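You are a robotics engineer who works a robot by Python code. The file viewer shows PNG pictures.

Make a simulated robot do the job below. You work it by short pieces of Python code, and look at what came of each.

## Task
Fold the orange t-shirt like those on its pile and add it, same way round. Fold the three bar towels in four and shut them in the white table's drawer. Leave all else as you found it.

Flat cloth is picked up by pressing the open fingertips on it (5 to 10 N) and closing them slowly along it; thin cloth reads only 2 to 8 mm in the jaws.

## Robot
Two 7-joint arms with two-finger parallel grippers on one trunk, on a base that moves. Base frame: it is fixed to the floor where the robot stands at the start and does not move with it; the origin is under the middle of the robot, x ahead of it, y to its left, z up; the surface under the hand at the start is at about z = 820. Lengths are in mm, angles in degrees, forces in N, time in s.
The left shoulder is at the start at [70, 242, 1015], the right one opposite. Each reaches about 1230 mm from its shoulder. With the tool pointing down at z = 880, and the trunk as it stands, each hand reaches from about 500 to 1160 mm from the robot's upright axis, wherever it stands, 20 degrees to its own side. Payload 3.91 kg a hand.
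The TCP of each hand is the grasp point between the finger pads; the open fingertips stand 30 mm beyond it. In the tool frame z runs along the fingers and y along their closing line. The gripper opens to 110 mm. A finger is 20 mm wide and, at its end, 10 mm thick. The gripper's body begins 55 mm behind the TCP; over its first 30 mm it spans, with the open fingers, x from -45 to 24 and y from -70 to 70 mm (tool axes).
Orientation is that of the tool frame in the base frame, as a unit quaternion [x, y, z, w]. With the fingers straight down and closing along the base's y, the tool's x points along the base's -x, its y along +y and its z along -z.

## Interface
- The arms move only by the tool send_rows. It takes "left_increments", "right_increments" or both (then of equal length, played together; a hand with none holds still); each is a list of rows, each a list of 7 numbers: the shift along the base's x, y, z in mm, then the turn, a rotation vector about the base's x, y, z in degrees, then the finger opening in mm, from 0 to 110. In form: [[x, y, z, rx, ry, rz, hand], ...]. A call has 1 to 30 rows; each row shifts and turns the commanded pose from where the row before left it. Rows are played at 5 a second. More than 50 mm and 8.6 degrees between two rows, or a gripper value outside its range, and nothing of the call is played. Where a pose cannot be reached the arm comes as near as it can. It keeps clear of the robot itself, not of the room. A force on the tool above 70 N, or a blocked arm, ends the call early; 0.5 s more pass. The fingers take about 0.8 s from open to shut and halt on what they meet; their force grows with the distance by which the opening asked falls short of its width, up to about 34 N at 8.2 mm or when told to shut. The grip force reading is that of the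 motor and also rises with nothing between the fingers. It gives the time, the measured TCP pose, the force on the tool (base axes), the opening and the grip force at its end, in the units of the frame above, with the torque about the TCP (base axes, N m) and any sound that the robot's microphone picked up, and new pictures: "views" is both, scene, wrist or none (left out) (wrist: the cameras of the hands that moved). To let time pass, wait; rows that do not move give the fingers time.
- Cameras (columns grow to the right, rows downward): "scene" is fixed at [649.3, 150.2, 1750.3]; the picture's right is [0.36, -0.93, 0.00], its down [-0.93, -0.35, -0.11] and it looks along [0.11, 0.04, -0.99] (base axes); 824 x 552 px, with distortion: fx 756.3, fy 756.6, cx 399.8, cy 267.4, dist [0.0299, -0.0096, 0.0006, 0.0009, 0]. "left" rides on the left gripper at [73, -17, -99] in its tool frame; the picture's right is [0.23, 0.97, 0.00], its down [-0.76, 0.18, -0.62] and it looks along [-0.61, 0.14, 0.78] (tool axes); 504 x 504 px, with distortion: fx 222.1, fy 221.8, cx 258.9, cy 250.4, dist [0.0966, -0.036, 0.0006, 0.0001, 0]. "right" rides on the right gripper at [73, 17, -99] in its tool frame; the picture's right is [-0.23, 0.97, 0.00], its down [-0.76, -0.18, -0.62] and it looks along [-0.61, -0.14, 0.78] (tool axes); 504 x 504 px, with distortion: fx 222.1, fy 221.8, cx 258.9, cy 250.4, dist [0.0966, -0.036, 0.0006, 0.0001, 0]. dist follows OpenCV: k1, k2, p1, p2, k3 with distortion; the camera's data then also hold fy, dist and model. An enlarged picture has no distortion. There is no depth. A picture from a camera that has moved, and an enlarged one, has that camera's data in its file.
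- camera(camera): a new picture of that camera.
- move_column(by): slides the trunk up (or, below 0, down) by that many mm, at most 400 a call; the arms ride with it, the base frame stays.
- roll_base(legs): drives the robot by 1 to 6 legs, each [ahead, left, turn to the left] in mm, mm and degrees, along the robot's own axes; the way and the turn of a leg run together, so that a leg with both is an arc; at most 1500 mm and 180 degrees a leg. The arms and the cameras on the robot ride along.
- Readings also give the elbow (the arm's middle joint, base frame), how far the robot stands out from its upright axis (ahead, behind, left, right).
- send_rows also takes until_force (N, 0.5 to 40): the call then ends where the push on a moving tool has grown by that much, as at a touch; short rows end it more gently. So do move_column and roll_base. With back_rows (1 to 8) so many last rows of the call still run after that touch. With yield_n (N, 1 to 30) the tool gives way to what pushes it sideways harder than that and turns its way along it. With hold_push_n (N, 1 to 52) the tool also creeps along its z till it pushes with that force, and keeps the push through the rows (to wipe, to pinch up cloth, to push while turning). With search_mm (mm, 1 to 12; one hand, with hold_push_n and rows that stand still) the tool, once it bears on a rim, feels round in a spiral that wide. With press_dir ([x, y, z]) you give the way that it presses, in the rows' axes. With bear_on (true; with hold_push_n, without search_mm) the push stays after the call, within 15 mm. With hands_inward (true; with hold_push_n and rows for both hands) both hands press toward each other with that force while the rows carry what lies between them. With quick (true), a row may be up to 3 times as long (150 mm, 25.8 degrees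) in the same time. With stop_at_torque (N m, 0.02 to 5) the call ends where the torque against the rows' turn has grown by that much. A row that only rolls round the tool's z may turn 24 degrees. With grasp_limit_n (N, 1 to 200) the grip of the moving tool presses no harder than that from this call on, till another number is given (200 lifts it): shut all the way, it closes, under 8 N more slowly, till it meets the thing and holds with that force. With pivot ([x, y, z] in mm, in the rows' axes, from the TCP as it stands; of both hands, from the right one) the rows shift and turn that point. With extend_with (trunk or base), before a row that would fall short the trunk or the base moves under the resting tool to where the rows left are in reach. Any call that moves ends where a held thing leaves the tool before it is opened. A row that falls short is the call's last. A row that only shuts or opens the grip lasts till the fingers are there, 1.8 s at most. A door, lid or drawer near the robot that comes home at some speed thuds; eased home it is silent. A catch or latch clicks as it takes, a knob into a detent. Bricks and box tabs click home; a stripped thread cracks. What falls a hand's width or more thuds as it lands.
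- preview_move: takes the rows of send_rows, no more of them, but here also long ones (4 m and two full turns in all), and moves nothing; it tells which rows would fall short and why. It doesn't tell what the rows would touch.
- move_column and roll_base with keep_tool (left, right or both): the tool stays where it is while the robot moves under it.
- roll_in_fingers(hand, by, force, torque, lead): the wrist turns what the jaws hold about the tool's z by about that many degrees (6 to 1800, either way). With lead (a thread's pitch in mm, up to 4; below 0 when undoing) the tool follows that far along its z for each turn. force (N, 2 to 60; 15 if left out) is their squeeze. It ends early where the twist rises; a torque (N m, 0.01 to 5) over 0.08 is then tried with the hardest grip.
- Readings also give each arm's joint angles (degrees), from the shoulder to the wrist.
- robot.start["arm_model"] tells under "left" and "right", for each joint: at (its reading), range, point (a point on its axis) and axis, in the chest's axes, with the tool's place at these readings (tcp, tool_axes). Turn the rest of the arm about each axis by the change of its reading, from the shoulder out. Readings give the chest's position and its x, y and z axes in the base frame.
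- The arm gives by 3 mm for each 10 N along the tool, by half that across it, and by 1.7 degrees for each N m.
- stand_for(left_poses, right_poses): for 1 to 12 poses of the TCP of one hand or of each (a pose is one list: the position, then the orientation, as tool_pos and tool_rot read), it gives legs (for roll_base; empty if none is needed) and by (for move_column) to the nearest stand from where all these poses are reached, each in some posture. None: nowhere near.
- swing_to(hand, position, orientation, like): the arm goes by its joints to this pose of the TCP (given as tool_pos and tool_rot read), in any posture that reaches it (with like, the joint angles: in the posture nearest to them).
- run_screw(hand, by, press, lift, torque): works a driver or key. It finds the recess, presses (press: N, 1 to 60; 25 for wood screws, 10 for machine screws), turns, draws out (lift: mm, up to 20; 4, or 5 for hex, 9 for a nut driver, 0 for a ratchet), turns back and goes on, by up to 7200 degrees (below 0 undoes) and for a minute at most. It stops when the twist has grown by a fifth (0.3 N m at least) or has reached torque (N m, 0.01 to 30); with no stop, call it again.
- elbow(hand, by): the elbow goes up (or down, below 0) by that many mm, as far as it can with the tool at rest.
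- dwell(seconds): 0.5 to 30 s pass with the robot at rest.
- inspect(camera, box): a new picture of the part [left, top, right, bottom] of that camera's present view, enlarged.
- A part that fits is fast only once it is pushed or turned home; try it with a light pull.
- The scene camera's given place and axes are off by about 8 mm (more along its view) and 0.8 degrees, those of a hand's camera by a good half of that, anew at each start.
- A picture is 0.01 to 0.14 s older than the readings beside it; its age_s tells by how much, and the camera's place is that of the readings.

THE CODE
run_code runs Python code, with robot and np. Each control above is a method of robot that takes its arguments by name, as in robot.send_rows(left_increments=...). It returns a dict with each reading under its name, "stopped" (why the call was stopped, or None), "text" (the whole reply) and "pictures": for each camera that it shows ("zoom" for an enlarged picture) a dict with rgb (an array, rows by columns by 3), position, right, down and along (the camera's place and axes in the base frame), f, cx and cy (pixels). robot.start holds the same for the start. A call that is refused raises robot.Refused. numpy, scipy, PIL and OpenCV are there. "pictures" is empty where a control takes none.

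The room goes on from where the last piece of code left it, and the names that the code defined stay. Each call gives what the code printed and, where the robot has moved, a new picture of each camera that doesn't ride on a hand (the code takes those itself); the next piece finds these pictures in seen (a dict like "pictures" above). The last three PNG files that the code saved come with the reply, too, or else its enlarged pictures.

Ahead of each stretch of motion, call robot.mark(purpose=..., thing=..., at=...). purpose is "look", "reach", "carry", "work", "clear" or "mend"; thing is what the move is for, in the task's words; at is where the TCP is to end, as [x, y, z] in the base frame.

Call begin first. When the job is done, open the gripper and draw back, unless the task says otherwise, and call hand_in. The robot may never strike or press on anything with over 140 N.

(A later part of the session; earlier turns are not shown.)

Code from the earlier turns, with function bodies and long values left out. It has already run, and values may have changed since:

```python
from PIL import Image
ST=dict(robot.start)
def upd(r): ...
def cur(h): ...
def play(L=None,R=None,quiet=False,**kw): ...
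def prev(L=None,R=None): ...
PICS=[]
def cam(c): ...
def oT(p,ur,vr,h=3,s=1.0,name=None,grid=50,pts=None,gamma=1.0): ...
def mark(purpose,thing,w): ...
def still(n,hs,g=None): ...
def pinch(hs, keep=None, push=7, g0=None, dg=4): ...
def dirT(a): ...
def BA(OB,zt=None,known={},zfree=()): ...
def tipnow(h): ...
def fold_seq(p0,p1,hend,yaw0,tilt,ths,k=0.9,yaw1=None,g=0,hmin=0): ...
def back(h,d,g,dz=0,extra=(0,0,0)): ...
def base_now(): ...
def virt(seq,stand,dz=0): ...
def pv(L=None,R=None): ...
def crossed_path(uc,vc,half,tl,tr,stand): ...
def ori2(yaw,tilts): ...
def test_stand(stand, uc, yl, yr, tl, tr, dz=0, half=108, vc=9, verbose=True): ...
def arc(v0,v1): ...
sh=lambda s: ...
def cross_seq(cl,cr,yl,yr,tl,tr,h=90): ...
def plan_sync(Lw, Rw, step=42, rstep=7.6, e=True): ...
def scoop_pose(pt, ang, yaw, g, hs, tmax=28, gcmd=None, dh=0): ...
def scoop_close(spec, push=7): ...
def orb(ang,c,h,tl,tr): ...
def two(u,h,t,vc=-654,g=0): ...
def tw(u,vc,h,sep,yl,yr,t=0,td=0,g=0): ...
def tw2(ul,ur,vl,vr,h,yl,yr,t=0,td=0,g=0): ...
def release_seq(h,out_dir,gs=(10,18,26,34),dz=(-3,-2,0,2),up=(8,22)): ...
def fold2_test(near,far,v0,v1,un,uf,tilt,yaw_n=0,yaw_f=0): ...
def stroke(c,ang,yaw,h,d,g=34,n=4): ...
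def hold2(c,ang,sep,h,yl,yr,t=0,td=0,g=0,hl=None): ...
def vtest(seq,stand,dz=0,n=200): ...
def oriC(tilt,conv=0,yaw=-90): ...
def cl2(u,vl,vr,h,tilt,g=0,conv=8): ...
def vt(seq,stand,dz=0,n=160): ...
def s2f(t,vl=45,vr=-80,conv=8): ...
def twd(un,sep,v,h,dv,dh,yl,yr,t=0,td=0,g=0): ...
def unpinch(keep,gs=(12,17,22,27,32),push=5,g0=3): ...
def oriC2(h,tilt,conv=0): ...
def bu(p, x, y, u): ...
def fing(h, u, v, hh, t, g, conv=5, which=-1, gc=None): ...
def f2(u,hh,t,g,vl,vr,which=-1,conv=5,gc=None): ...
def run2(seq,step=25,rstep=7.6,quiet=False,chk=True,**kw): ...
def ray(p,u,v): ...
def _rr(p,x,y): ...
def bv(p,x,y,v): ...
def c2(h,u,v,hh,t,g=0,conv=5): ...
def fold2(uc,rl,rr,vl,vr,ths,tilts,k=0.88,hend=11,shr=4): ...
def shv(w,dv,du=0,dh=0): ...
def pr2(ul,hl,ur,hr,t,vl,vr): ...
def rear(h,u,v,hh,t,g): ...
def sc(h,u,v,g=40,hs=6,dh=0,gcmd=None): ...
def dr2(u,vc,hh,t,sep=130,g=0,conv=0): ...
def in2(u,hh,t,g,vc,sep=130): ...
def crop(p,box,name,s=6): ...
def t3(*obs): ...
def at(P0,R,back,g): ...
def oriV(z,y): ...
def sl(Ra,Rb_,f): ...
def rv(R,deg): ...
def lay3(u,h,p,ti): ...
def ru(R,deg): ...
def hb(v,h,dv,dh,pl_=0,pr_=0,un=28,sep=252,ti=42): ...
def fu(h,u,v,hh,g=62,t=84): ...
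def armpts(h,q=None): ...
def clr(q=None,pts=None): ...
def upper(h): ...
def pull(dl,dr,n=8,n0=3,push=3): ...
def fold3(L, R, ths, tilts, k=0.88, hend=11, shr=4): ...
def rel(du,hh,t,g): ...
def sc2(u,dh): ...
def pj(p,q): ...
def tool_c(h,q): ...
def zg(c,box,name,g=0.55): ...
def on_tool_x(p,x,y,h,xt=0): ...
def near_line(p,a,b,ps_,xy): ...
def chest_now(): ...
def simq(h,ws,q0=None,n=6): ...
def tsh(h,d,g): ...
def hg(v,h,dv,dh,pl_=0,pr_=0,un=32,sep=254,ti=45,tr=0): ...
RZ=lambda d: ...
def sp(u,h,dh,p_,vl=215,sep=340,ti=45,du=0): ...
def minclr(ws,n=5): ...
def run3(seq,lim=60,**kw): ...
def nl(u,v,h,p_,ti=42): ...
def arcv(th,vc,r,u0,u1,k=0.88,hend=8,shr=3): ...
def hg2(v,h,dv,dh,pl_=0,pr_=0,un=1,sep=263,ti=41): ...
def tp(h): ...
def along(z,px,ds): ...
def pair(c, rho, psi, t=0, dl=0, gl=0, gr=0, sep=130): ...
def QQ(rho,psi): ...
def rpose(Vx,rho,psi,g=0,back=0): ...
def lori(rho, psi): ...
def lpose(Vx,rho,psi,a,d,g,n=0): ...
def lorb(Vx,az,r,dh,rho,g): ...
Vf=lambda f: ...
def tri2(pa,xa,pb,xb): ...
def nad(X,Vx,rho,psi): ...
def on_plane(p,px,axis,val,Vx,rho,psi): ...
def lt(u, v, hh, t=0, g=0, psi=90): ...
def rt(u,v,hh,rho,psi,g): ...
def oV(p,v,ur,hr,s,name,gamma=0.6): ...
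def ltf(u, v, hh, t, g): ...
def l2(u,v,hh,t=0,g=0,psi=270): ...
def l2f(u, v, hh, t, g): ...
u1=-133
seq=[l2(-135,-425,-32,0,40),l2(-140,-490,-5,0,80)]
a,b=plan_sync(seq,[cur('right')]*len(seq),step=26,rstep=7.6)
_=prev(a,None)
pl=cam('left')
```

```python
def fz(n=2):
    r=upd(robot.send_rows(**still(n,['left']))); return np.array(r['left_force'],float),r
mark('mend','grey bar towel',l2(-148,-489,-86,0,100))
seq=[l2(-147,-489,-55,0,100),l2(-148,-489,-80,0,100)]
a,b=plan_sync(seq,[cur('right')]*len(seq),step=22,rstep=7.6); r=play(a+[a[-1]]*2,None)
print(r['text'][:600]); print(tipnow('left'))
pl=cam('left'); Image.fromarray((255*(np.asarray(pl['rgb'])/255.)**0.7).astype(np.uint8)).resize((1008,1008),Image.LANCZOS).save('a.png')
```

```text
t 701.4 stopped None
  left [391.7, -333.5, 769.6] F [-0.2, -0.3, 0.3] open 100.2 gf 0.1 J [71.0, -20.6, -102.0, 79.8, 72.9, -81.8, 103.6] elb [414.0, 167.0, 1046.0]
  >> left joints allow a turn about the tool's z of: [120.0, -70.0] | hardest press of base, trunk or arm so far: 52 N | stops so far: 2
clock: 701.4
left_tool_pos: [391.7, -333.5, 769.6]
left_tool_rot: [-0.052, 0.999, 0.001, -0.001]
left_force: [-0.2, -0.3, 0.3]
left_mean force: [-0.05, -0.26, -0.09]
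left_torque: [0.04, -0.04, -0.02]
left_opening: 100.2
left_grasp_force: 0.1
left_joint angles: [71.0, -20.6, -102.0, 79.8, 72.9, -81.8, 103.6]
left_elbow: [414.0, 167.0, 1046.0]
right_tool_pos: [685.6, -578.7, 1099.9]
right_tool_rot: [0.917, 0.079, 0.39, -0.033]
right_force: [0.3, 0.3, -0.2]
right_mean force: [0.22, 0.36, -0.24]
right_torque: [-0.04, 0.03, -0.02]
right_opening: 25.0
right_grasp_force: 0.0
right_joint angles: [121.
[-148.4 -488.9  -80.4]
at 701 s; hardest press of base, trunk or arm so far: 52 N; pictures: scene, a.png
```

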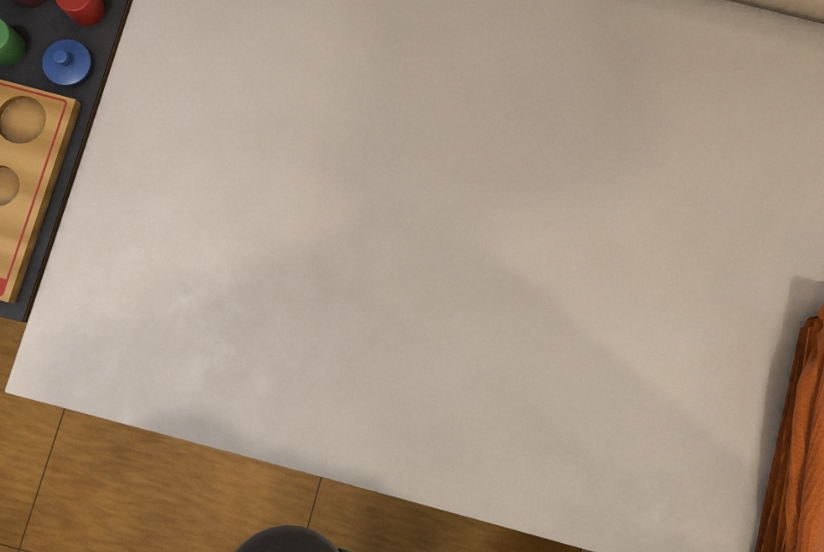

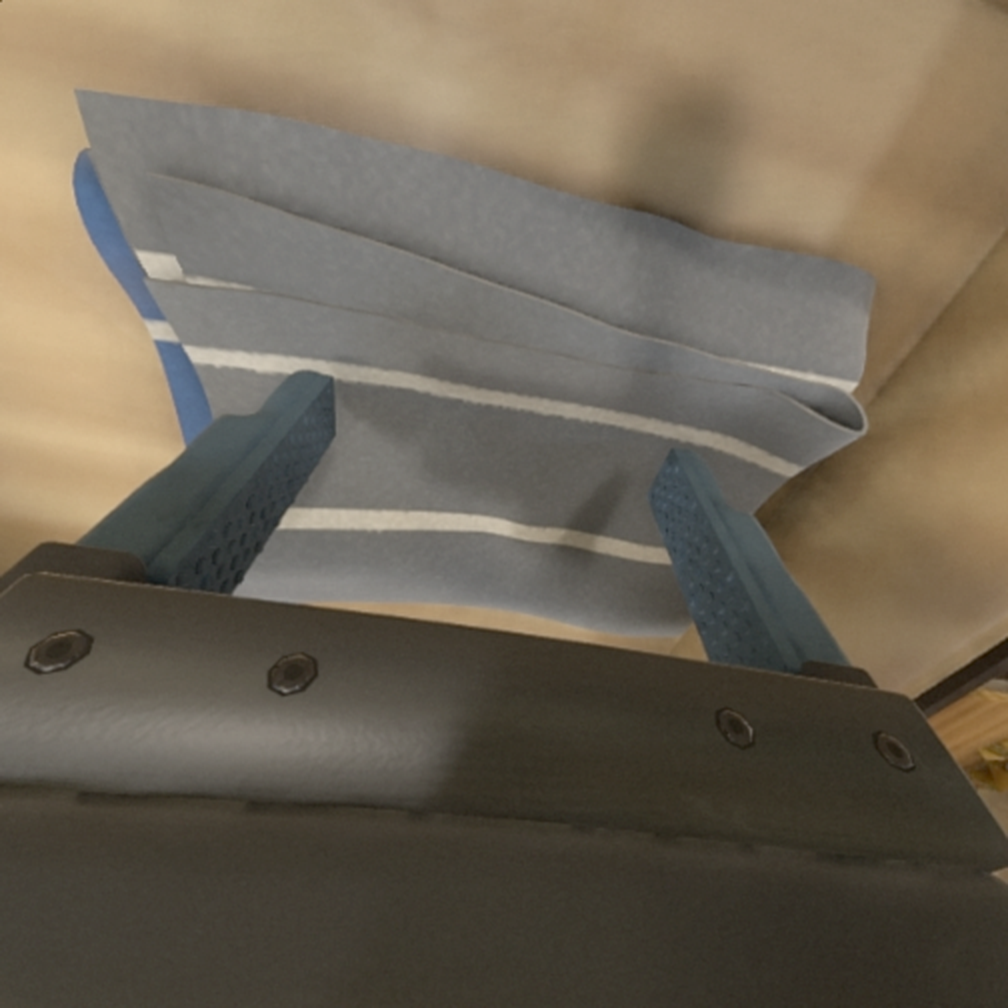

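```python
pa,pb=PICS[-2],PICS[-1]
for nm,a,b in(('L3 corner',(257,70),(76,90)),('L2 corner',(296,127),(147,172)),('L1 corner',(278,206),(143,279)),('stripe2 R',(291,269),(185,353)),('stripe2 L',(737,366),(797,472)),('A loop',(773,318),(866,428)),('B corner L',(779,211),(873,277))):
    X,e=tri2(pa,np.array(a)/2,pb,np.array(b)/2); print(nm,np.round(X,1),round(e,1))
# height of the stripes along v from the two views
def stripe_u(p,h,v,u_range):
    im=oT(p,u_range,(v-4,v+4),h,4).astype(float).mean((1,2)); us=np.arange(u_range[1],u_range[0],-1/4)[:len(im)]
    w=np.clip(im-(np.median(im)+im.max())/2,0,None); return (w*us).sum()/w.sum()
for v in(-570,-545,-520,-490,-460,-435,-410):
    hs=np.arange(-110,-70,2.); d=[stripe_u(pa,h,v,(-172,-135))-stripe_u(pb,h,v,(-172,-135)) for h in hs]
    i=np.argmin(np.abs(d)); print(v,hs[i],round(d[i],2),round(stripe_u(pb,hs[i],v,(-172,-135)),1))
```

```text
L3 corner [-206.1 -583.   -77. ] 0.7
L2 corner [-195.4 -572.1  -75.5] 0.4
L1 corner [-171.  -582.8  -81.8] 0.2
stripe2 R [-147.3 -585.3  -94.2] 0.2
stripe2 L [-152.7 -385.9  -90.5] 1.4
A loop [-177.8 -391.3  -74.4] 0.4
B corner L [-209.8 -396.7 -101.5] 0.4
-570 -92.0 0.17 -150.1
-545 -98.0 0.11 -150.9
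-520 -100.0 -0.14 -151.7
-490 -98.0 -0.05 -153.5
-460 -98.0 -0.01 -154.9
-435 -96.0 0.19 -155.7
-410 -94.0 -0.09 -155.2
at 701 s; hardest press of base, trunk or arm so far: 52 N; pictures: none, as the robot has not moved
```

```python
def step_to(u,hh,v=-489,g=100,n=1):
    p0=cur('left'); w=l2(u,v,hh,0,g); a=[(p0[0]+(w[0]-p0[0])*f,w[1],g) for f in np.linspace(0,1,n+1)[1:]]
    r=play(a+[a[-1]]*2,None,quiet=True); return np.array(r['left_mean force']),np.array(r['left_torque'])
for hh,n in((-95,2),(-97.5,1),(-99,1),(-100.5,1)):
    F,M=step_to(-146,hh,n=n); print(hh,np.round(tipnow('left'),1),F,M)
    if F[2]>0.35: break
pl=cam('left'); Image.fromarray((255*(np.asarray(pl['rgb'])/255.)**0.7).astype(np.uint8)).resize((1008,1008),Image.LANCZOS).save('a.png')
```

```text
-95 [-145.7 -488.6  -94.6] [-0.2 -0.4  0. ] [ 0.  -0.1 -0. ]
-97.5 [-146.  -488.9  -97.3] [-0.1 -0.3  0.1] [ 0. -0. -0.]
-99 [-146.  -489.3  -99.1] [-0.2 -0.2  0.2] [ 0.  -0.1 -0. ]
-100.5 [-146.  -489.3 -100.8] [-0.3 -0.3  0.2] [ 0.1 -0.  -0. ]
at 704 s; hardest press of base, trunk or arm so far: 52 N; pictures: scene, a.png
```

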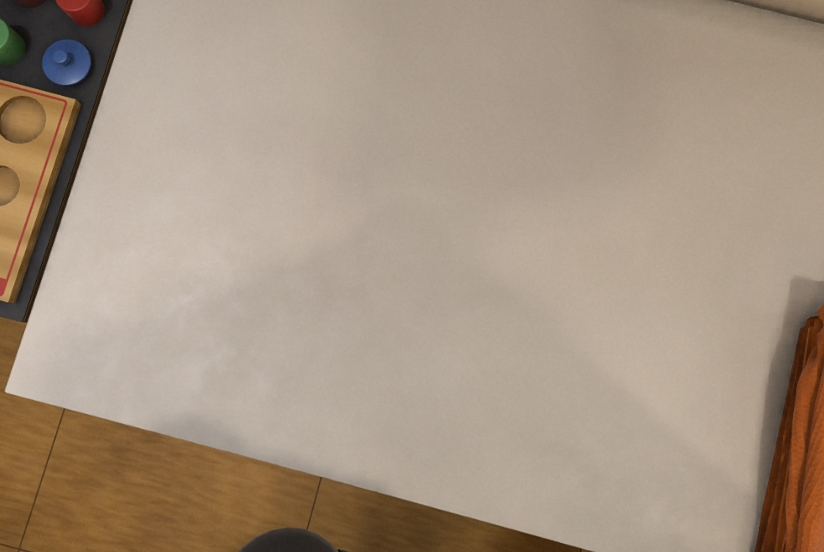

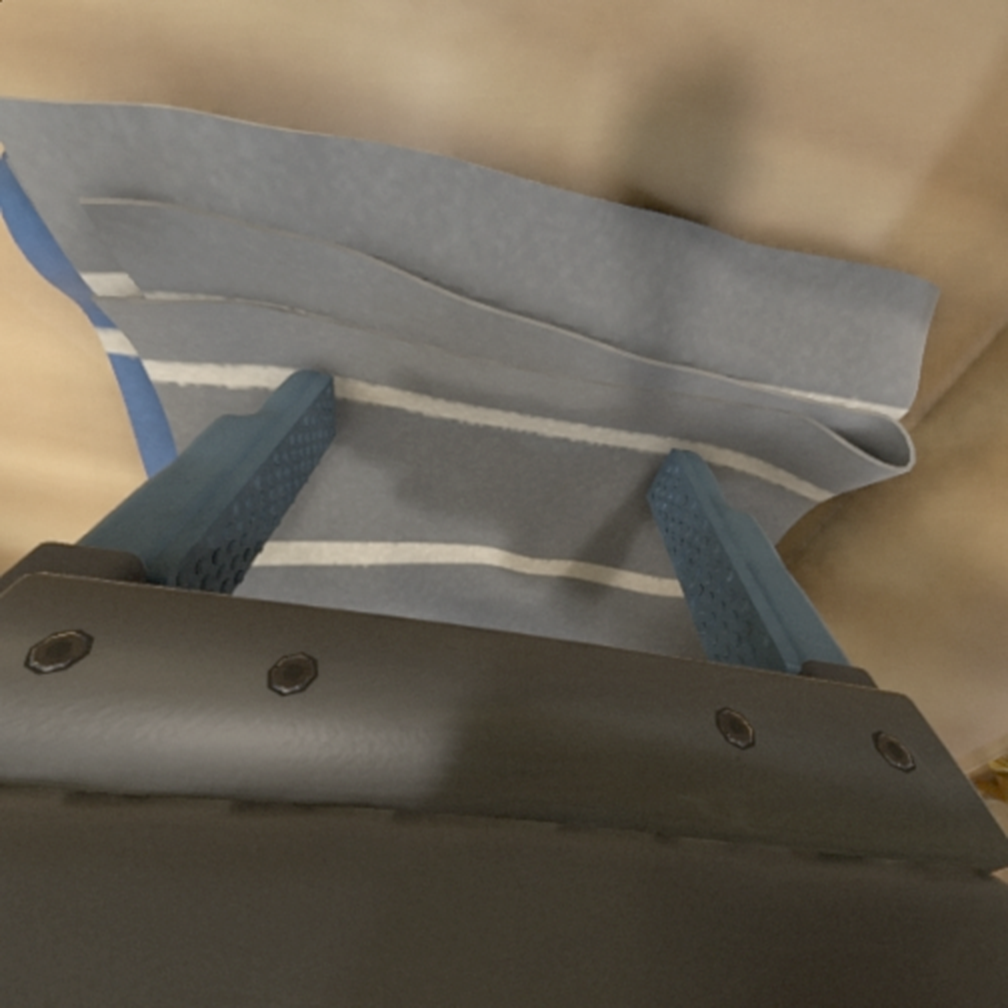

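```python
p0=pl
F,M=step_to(-160,-99.5,n=4); print(np.round(tipnow('left'),1),F,M)
pl=cam('left'); Image.fromarray((255*(np.asarray(pl['rgb'])/255.)**0.7).astype(np.uint8)).resize((1008,1008),Image.LANCZOS).save('a.png')
oT(p0,(-250,-20),(-620,-360),-88,3,'b.png',gamma=0.7,grid=20); oT(pl,(-250,-20),(-620,-360),-88,3,'c.png',gamma=0.7,grid=20)
Image.fromarray(np.hstack([np.asarray(Image.open(x).convert('RGB')) for x in('b.png','c.png')])).save('b.png'); import os; os.remove('c.png')
```

```text
[-159.8 -488.4  -99.3] [ 0.5 -0.2  0.4] [ 0. -0. -0.]
at 706 s; hardest press of base, trunk or arm so far: 52 N; pictures: scene, a.png, b.png
```

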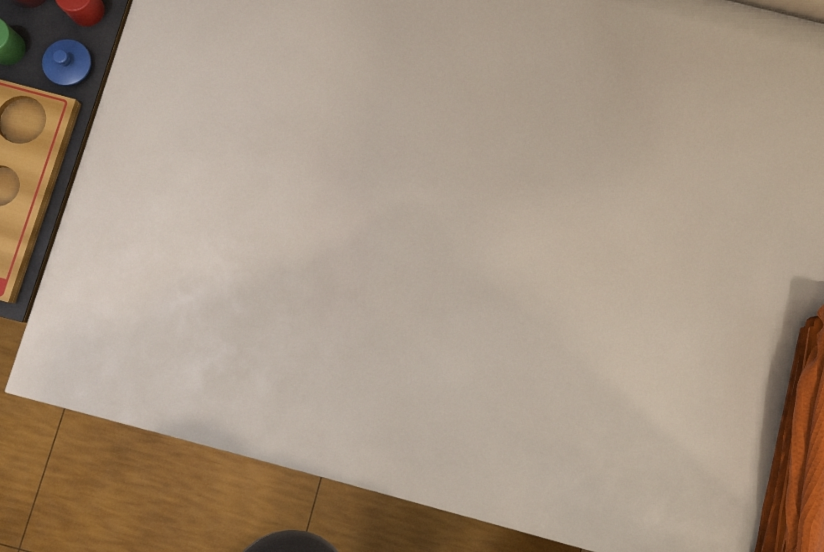

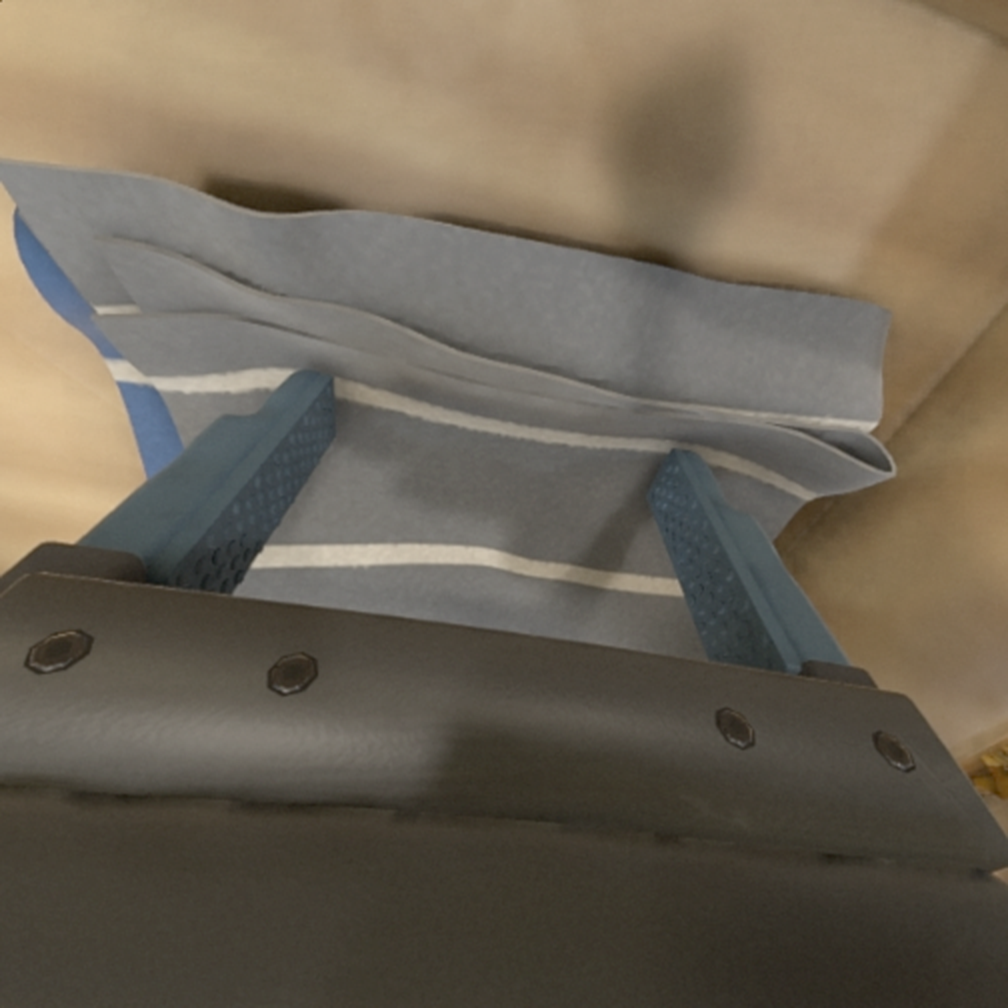

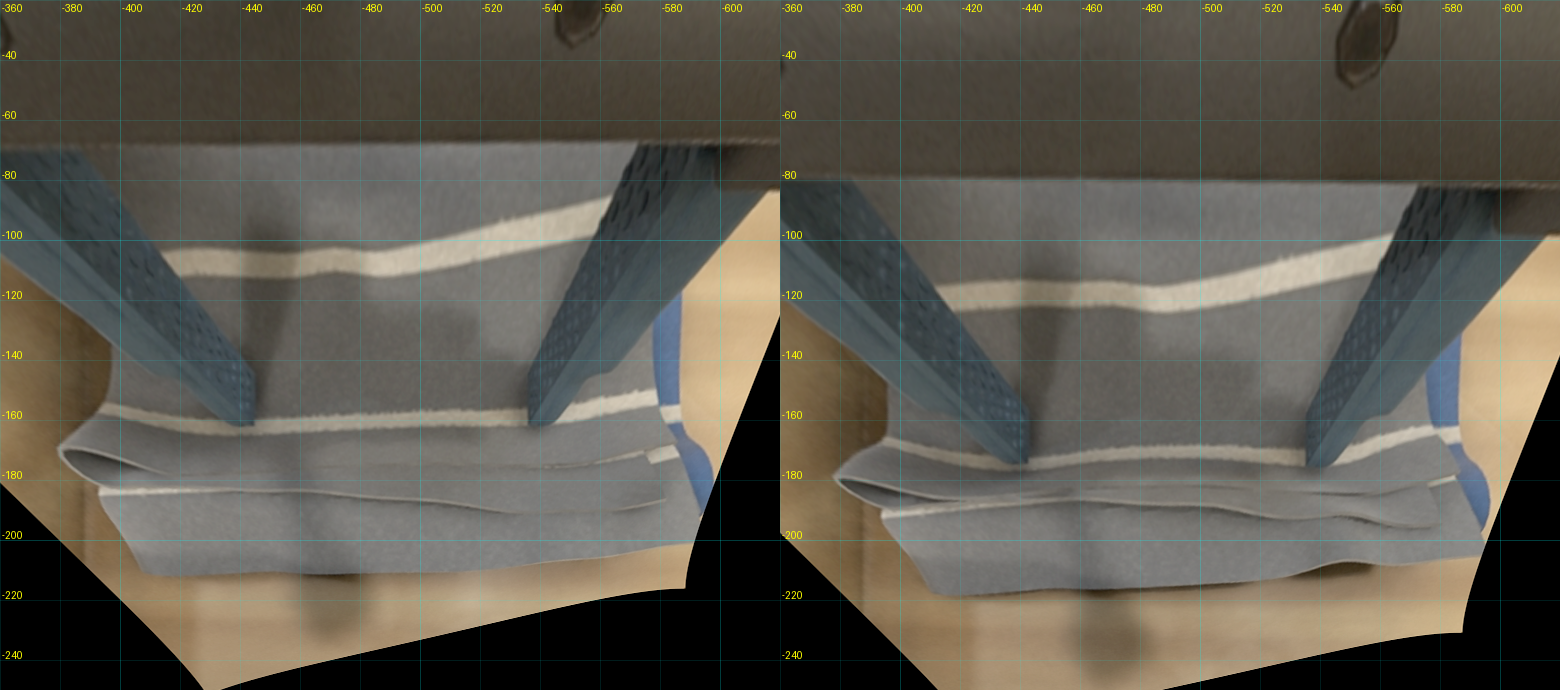

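```python
mark('mend','grey bar towel',l2(-68,-489,-72,0,100))
seq=[l2(-157,-489,-78,0,100),l2(-120,-489,-58,0,100)]
a,b=plan_sync(seq,[cur('right')]*len(seq),step=22,rstep=7.6); r=play(a,None,quiet=True)
pa=cam('left')
seq=[l2(-72,-489,-68,0,100)]
a,b=plan_sync(seq,[cur('right')]*len(seq),step=22,rstep=7.6); r=play(a+[a[-1]],None)
pb=cam('left')
Image.fromarray((255*(np.asarray(pa['rgb'])/255.)**0.7).astype(np.uint8)).resize((1008,1008),Image.LANCZOS).save('a.png')
Image.fromarray((255*(np.asarray(pb['rgb'])/255.)**0.7).astype(np.uint8)).resize((1008,1008),Image.LANCZOS).save('b.png')
oT(pa,(-250,-20),(-620,-360),-90,3,'c.png',gamma=0.7,grid=20); A=np.asarray(Image.open('c.png').convert('RGB')); oT(pb,(-250,-20),(-620,-360),-90,3,'c.png',gamma=0.7,grid=20)
Image.fromarray(np.hstack([A,np.asarray(Image.open('c.png').convert('RGB'))])).save('c.png')
```

```text
t 708.4 stopped None
  left [467.5, -325.1, 781.7] F [-0.2, -0.5, -0.1] open 100.2 gf 0.1 J [72.8, -19.9, -99.9, 73.3, 75.2, -81.4, 95.9] elb [421.0, 174.0, 1061.0]
  >> left joints allow a turn about the tool's z of: [260.0, -80.0] | hardest press of base, trunk or arm so far: 52 N | stops so far: 2
at 708 s; hardest press of base, trunk or arm so far: 52 N; pictures: scene, a.png, b.png, c.png
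```

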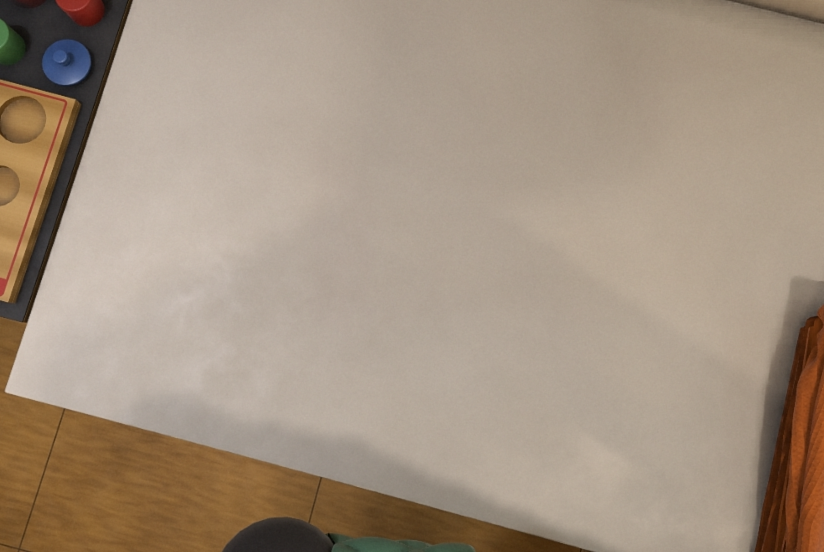

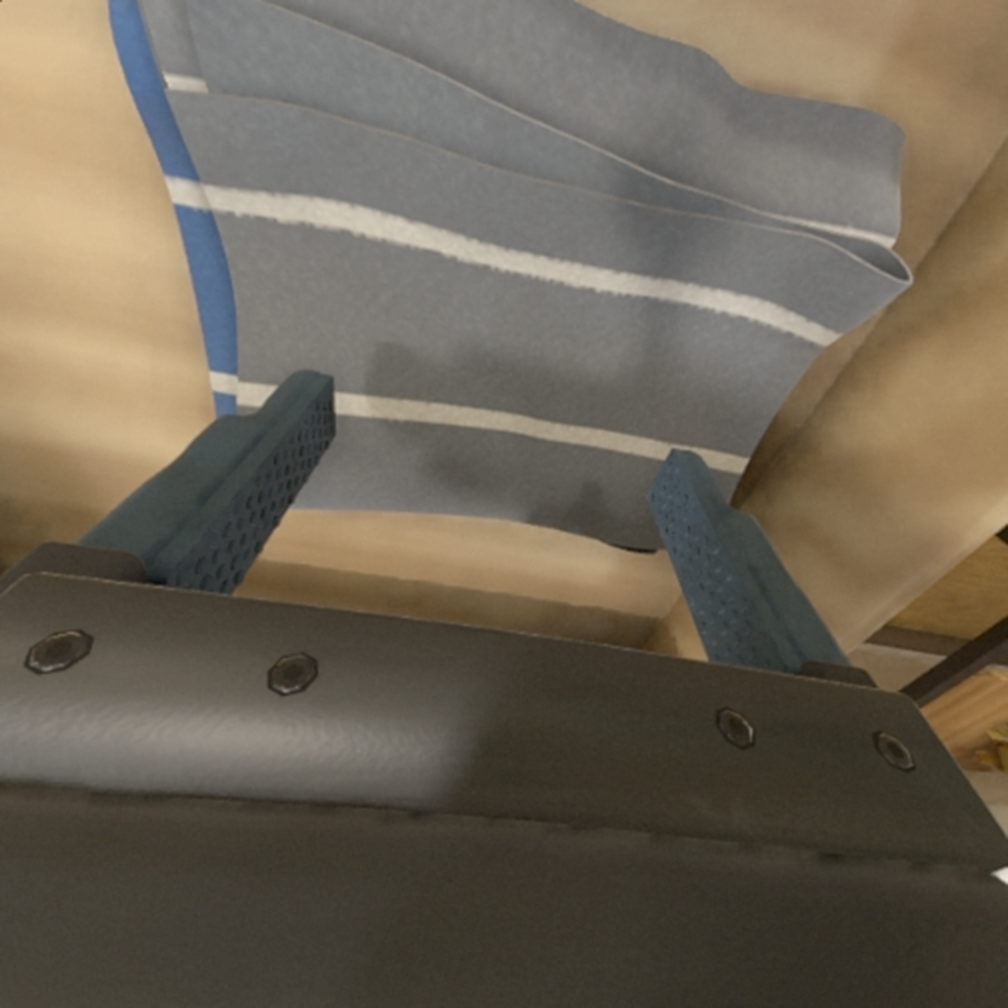

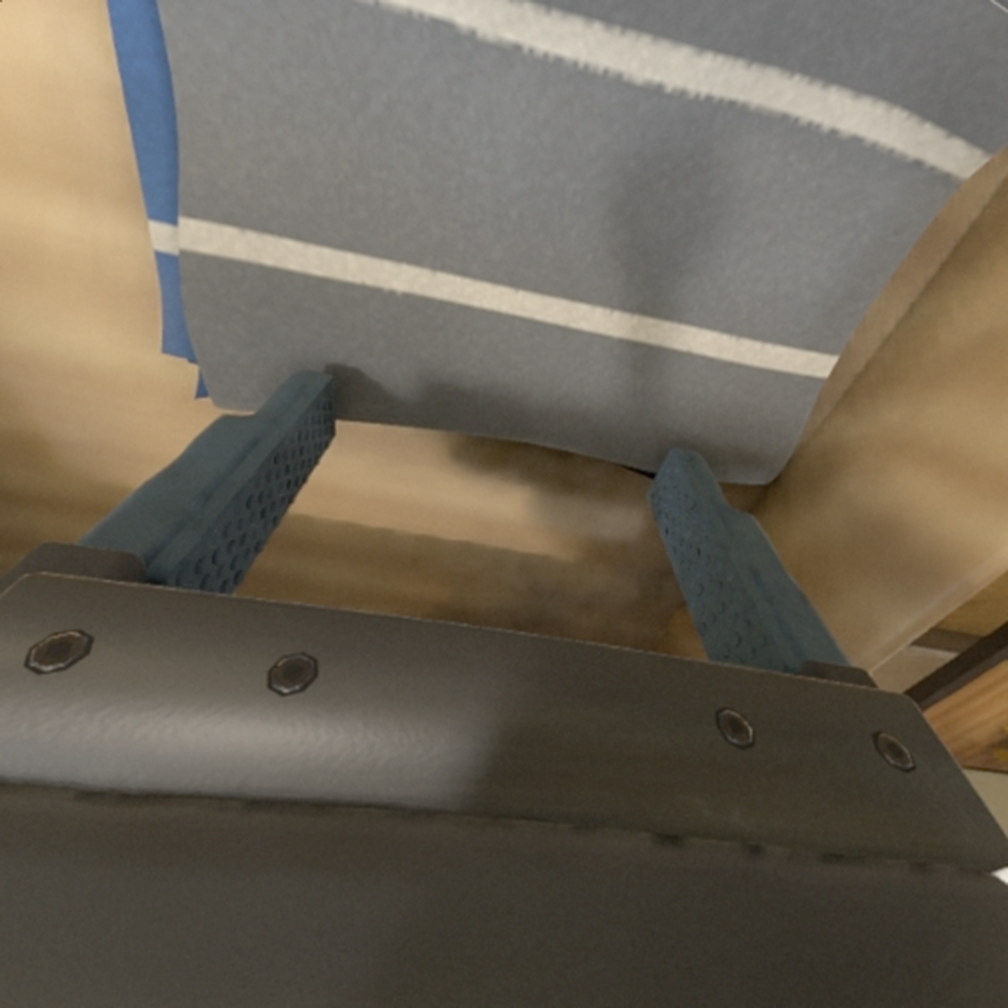

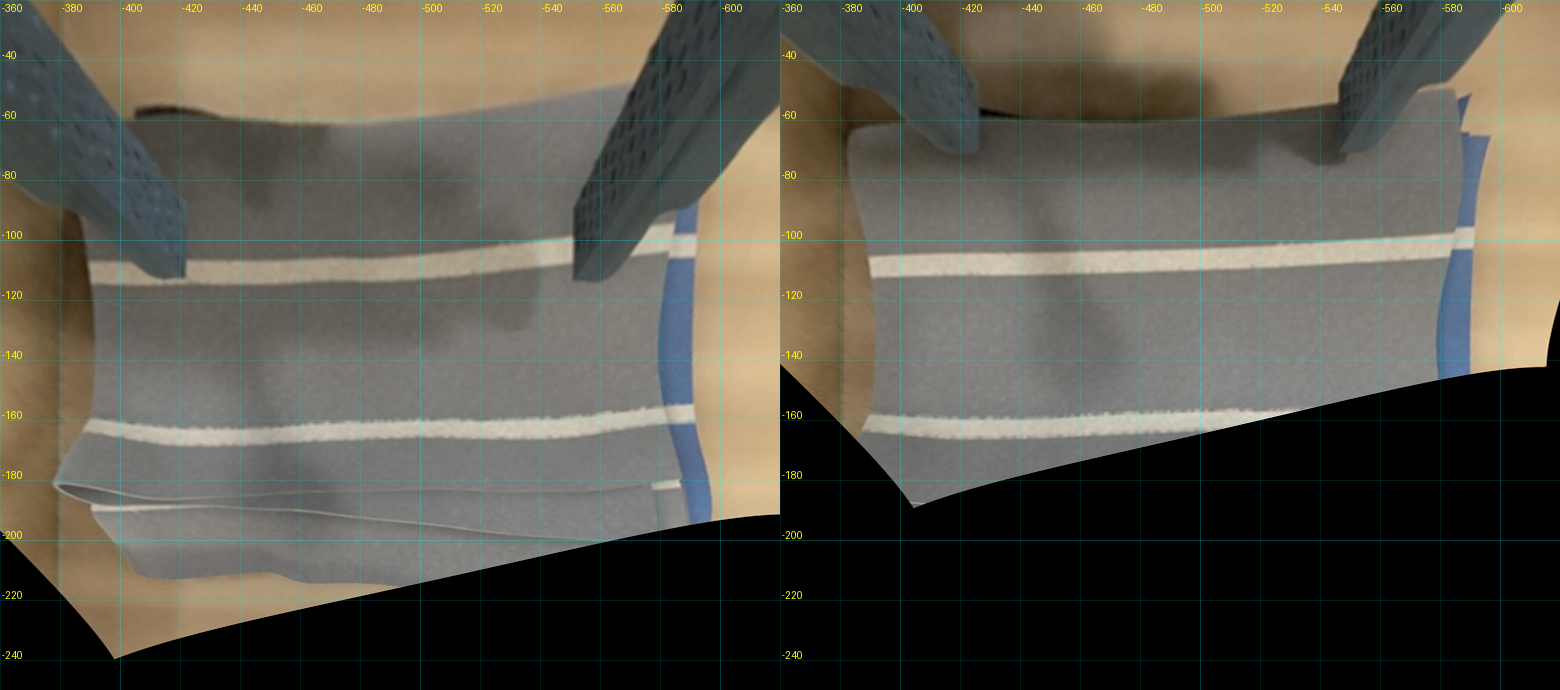

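```python
def step_to(u,hh,v=-489,g=100,n=1,t=2.6,hold=2):
    p0=cur('left'); w=l2(u,v,hh,t,g); a=[(p0[0]+(w[0]-p0[0])*f,sl(p0[1],w[1],f),g) for f in np.linspace(0,1,n+1)[1:]]
    r=play(a+[a[-1]]*hold,None,quiet=True); return np.array(r.get('left_mean force',r['left_force'])),np.array(r['left_torque'])
mark('mend','grey bar towel',l2(-97,-489,-92,2.6,100))
F,M=step_to(-66,-92,n=4); print(np.round(tipnow('left'),1),F,M); pa=cam('left')
F,M=step_to(-82,-92.5,n=4); print(np.round(tipnow('left'),1),F,M); pb=cam('left')
Image.fromarray((255*(np.asarray(pa['rgb'])/255.)**0.7).astype(np.uint8)).resize((1008,1008),Image.LANCZOS).save('a.png')
Image.fromarray((255*(np.asarray(pb['rgb'])/255.)**0.7).astype(np.uint8)).resize((1008,1008),Image.LANCZOS).save('b.png')
def two(pa,pb,h=-95):
    oT(pa,(-250,-20),(-620,-360),h,3,'c.png',gamma=0.7,grid=20); A=np.asarray(Image.open('c.png').convert('RGB')); oT(pb,(-250,-20),(-620,-360),h,3,'c.png',gamma=0.7,grid=20)
    Image.fromarray(np.hstack([A,np.asarray(Image.open('c.png').convert('RGB'))])).save('c.png')
two(pa,pb)
```

```text
[ -66.1 -489.9  -91.6] [-0.  -0.4  0.5] [ 0. -0. -0.]
[ -81.7 -488.3  -92.8] [ 0.2 -0.1  0.3] [ 0. -0. -0.]
at 711 s; hardest press of base, trunk or arm so far: 52 N; pictures: scene, a.png, b.png, c.png
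```

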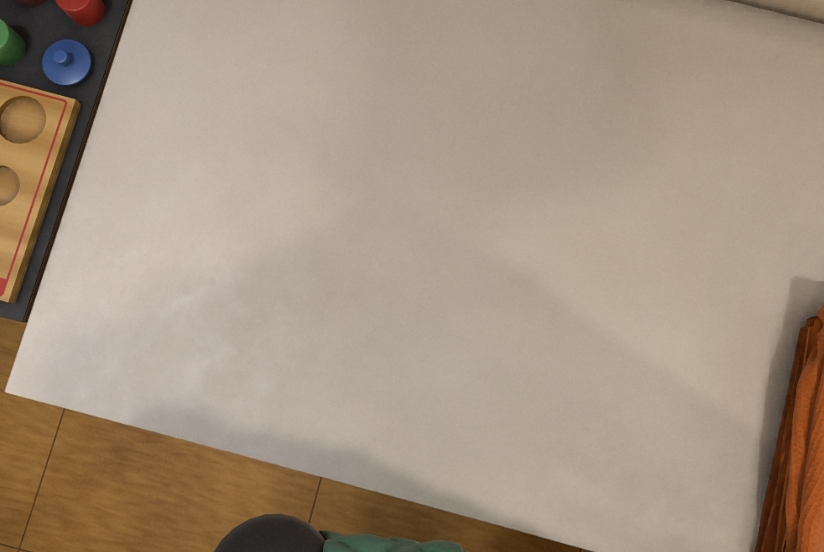

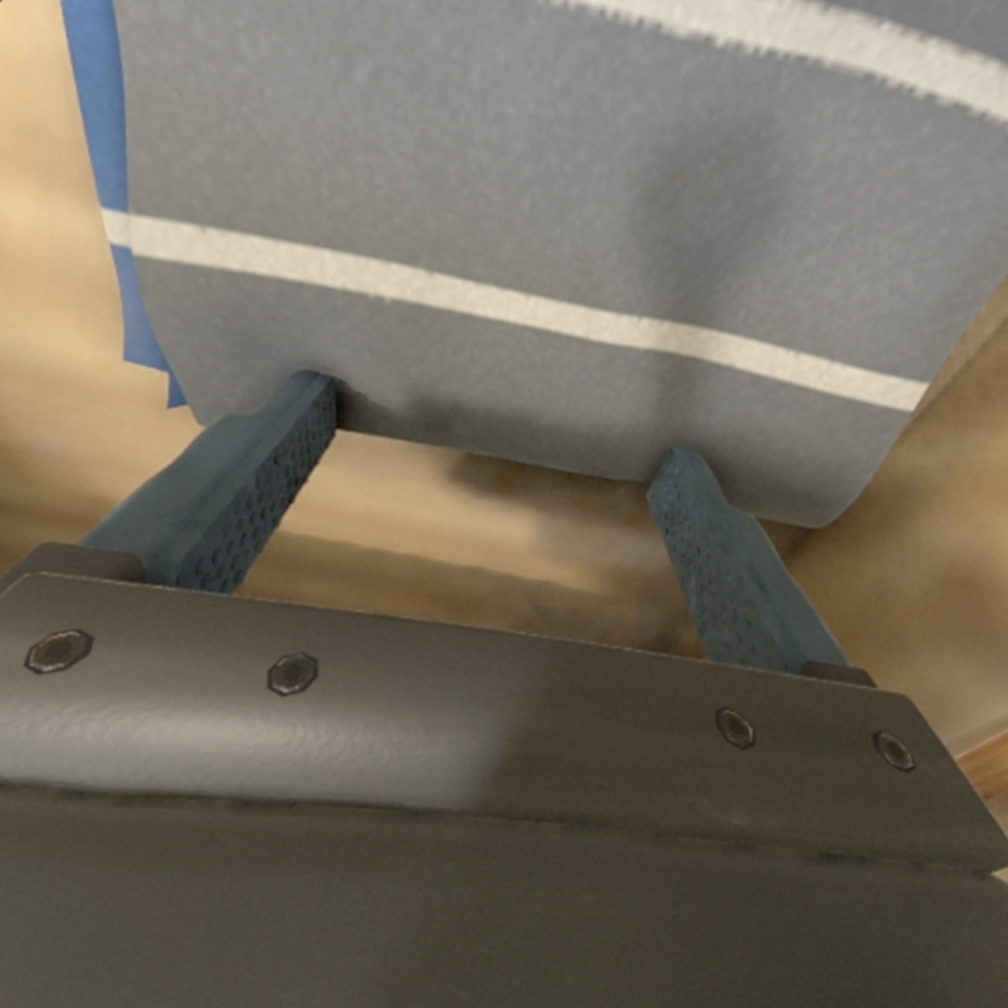

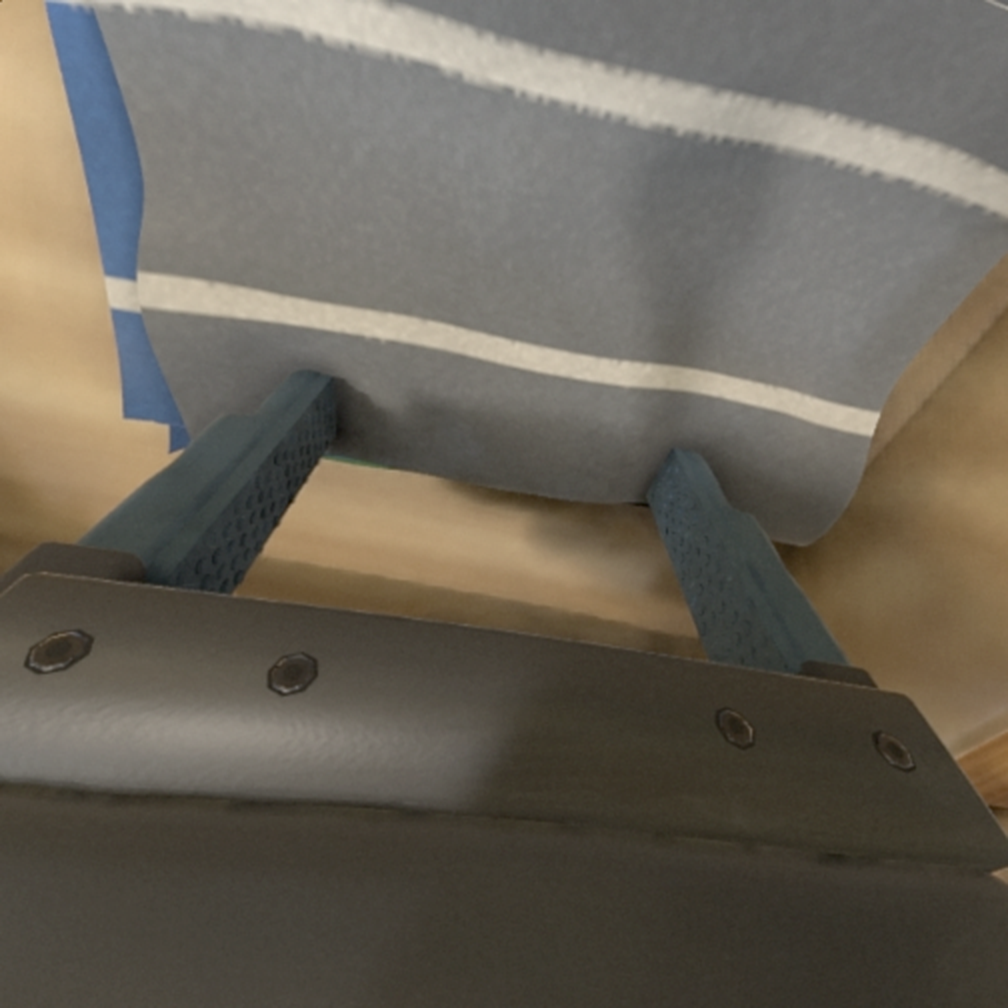

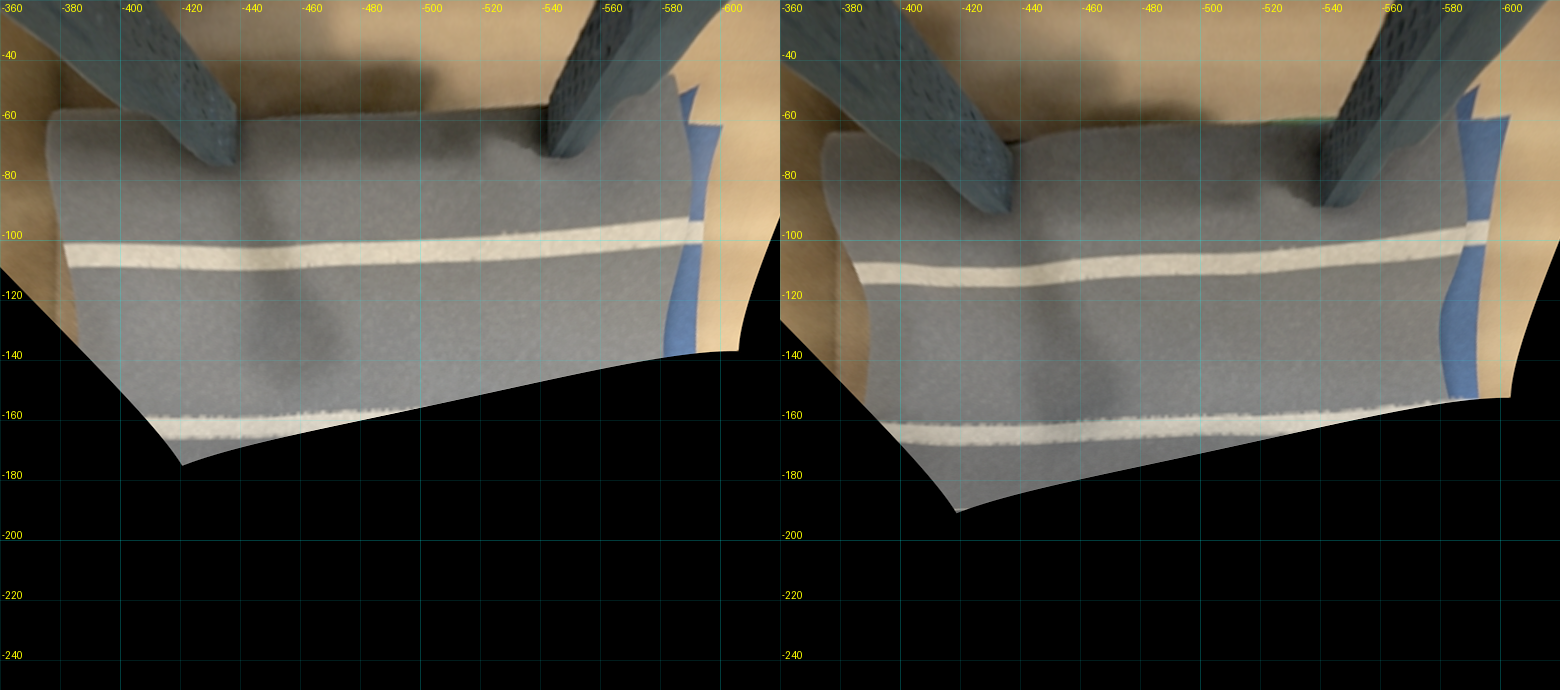

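```python
Ls=[l2(-88,-487,-62,1,96),l2(-115,-465,-25,0,70,psi=240),l2(-155,-432,-12,0,44,psi=200),c2('left',-172,-422,-35,0,40,0)]
Rs=[rt(120,-755,255,42,88,26),rt(20,-720,200,28,62,32),rt(-110,-640,90,10,26,38),c2('right',-178,-556,-35,0,40,0)]
print(np.degrees((l2(0,0,0,psi=180)[1]*oriC2('left',0,0).inv()).magnitude()))
simq('left',Ls); print(); simq('right',Rs)
a,b=plan_sync(Ls,Rs,step=36,rstep=7.6); print(len(a)); _=prev(a,b)
print(ST['right_joint angles'],[ (j['range']) for j in robot.start['arm_model']['right']['joints']] if 'joints' in robot.start['arm_model']['right'] else robot.start['arm_model']['right'].keys())
```

```text
0.0
   [ 66. -18. -93.  76.  67. -87.  95.] err 0.0 elb [-80.  16. 190.] wr [ -88. -483.  158.] 
   [ 68. -16. -92.  83.  69. -91.  69.] err 0.0 elb [-67.  33. 203.] wr [-115. -465.  195.] 
   [ 70. -14. -94.  92.  70. -91.  36.] err 0.0 elb [-54.  58. 214.] wr [-155. -432.  208.] 
   [ 68. -13. -96.  93.  69. -90.  17.] err 0.0 elb [-57.  65. 201.] wr [-172. -422.  185.] 

   [ 121.   93. -117.  103. -102.   54.   16.] err 0.0 elb [-523. -808.  376.] wr [ -27. -750.  419.] 352
   [ 120.   96. -117.  116. -113.   76.   50.] err 0.0 elb [-552. -807.  359.] wr [ -71. -671.  394.] 320
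   [ 116.  100. -123.  126. -108.   87.   92.] err 0.0 elb [-585. -804.  341.] wr [-127. -606.  307.] 227
   [ 110.   99. -135.  130. -110.   73.  126.] err 0.0 elb [-584. -804.  341.] wr [-178. -556.  185.] 104
17
PREVIEW every row is in reach
[121.5, 92.8, -117.0, 100.6, -95.2, 48.3, 5.5] dict_keys(['at', 'range', 'point', 'axis', 'slides', 'tcp', 'tool_axes'])
at 711 s; hardest press of base, trunk or arm so far: 52 N; pictures: scene
```

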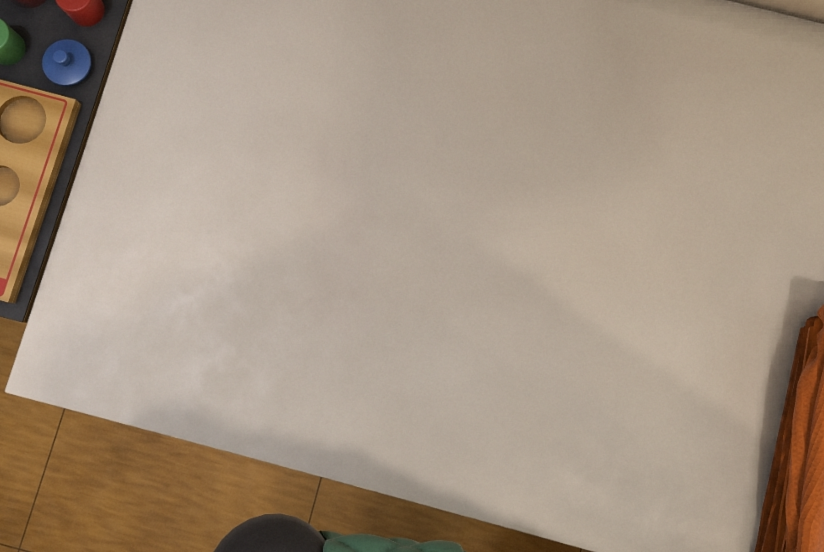

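```python
mark('mend','grey bar towel',Rs[-1])
r=run3(list(zip(Ls,Rs)),lim=60,step=34)
pl=cam('left'); pr=cam('right')
z1=zg('left',(130,60,400,330),'a.png',0.7); z2=zg('right',(120,60,390,330),'b.png',0.7); two(pl,pr,-84)
```

```text
predicted clearance 104
t 715.4 stopped None
  left [361.0, -270.1, 815.4] F [0.0, -0.3, 0.0] open 41.3 gf 0.1 J [79.6, -15.3, -104.4, 93.3, 78.9, -79.0, 21.3] elb [447.0, 217.0, 1112.0]
  right [368.9, -402.1, 816.3] F [0.3, 0.8, -0.1] open 38.2 gf 0.1 J [97.5, 98.4, -123.9, 130.7, -109.2, 71.1, 125.9] elb [-10.0, -681.0, 1187.0]
  >> left joints allow a turn about the tool's z of: [190.0, -170.0] | right joints allow a turn about the tool's z of: [40.0, -290.0] | hardest press of base, trunk or arm so far: 52 N | stops so far: 2
clearance (108, array([-184., -557.,  134.]), 360)
at 715 s; hardest press of base, trunk or arm so far: 52 N; pictures: scene, a.png, b.png, c.png
```

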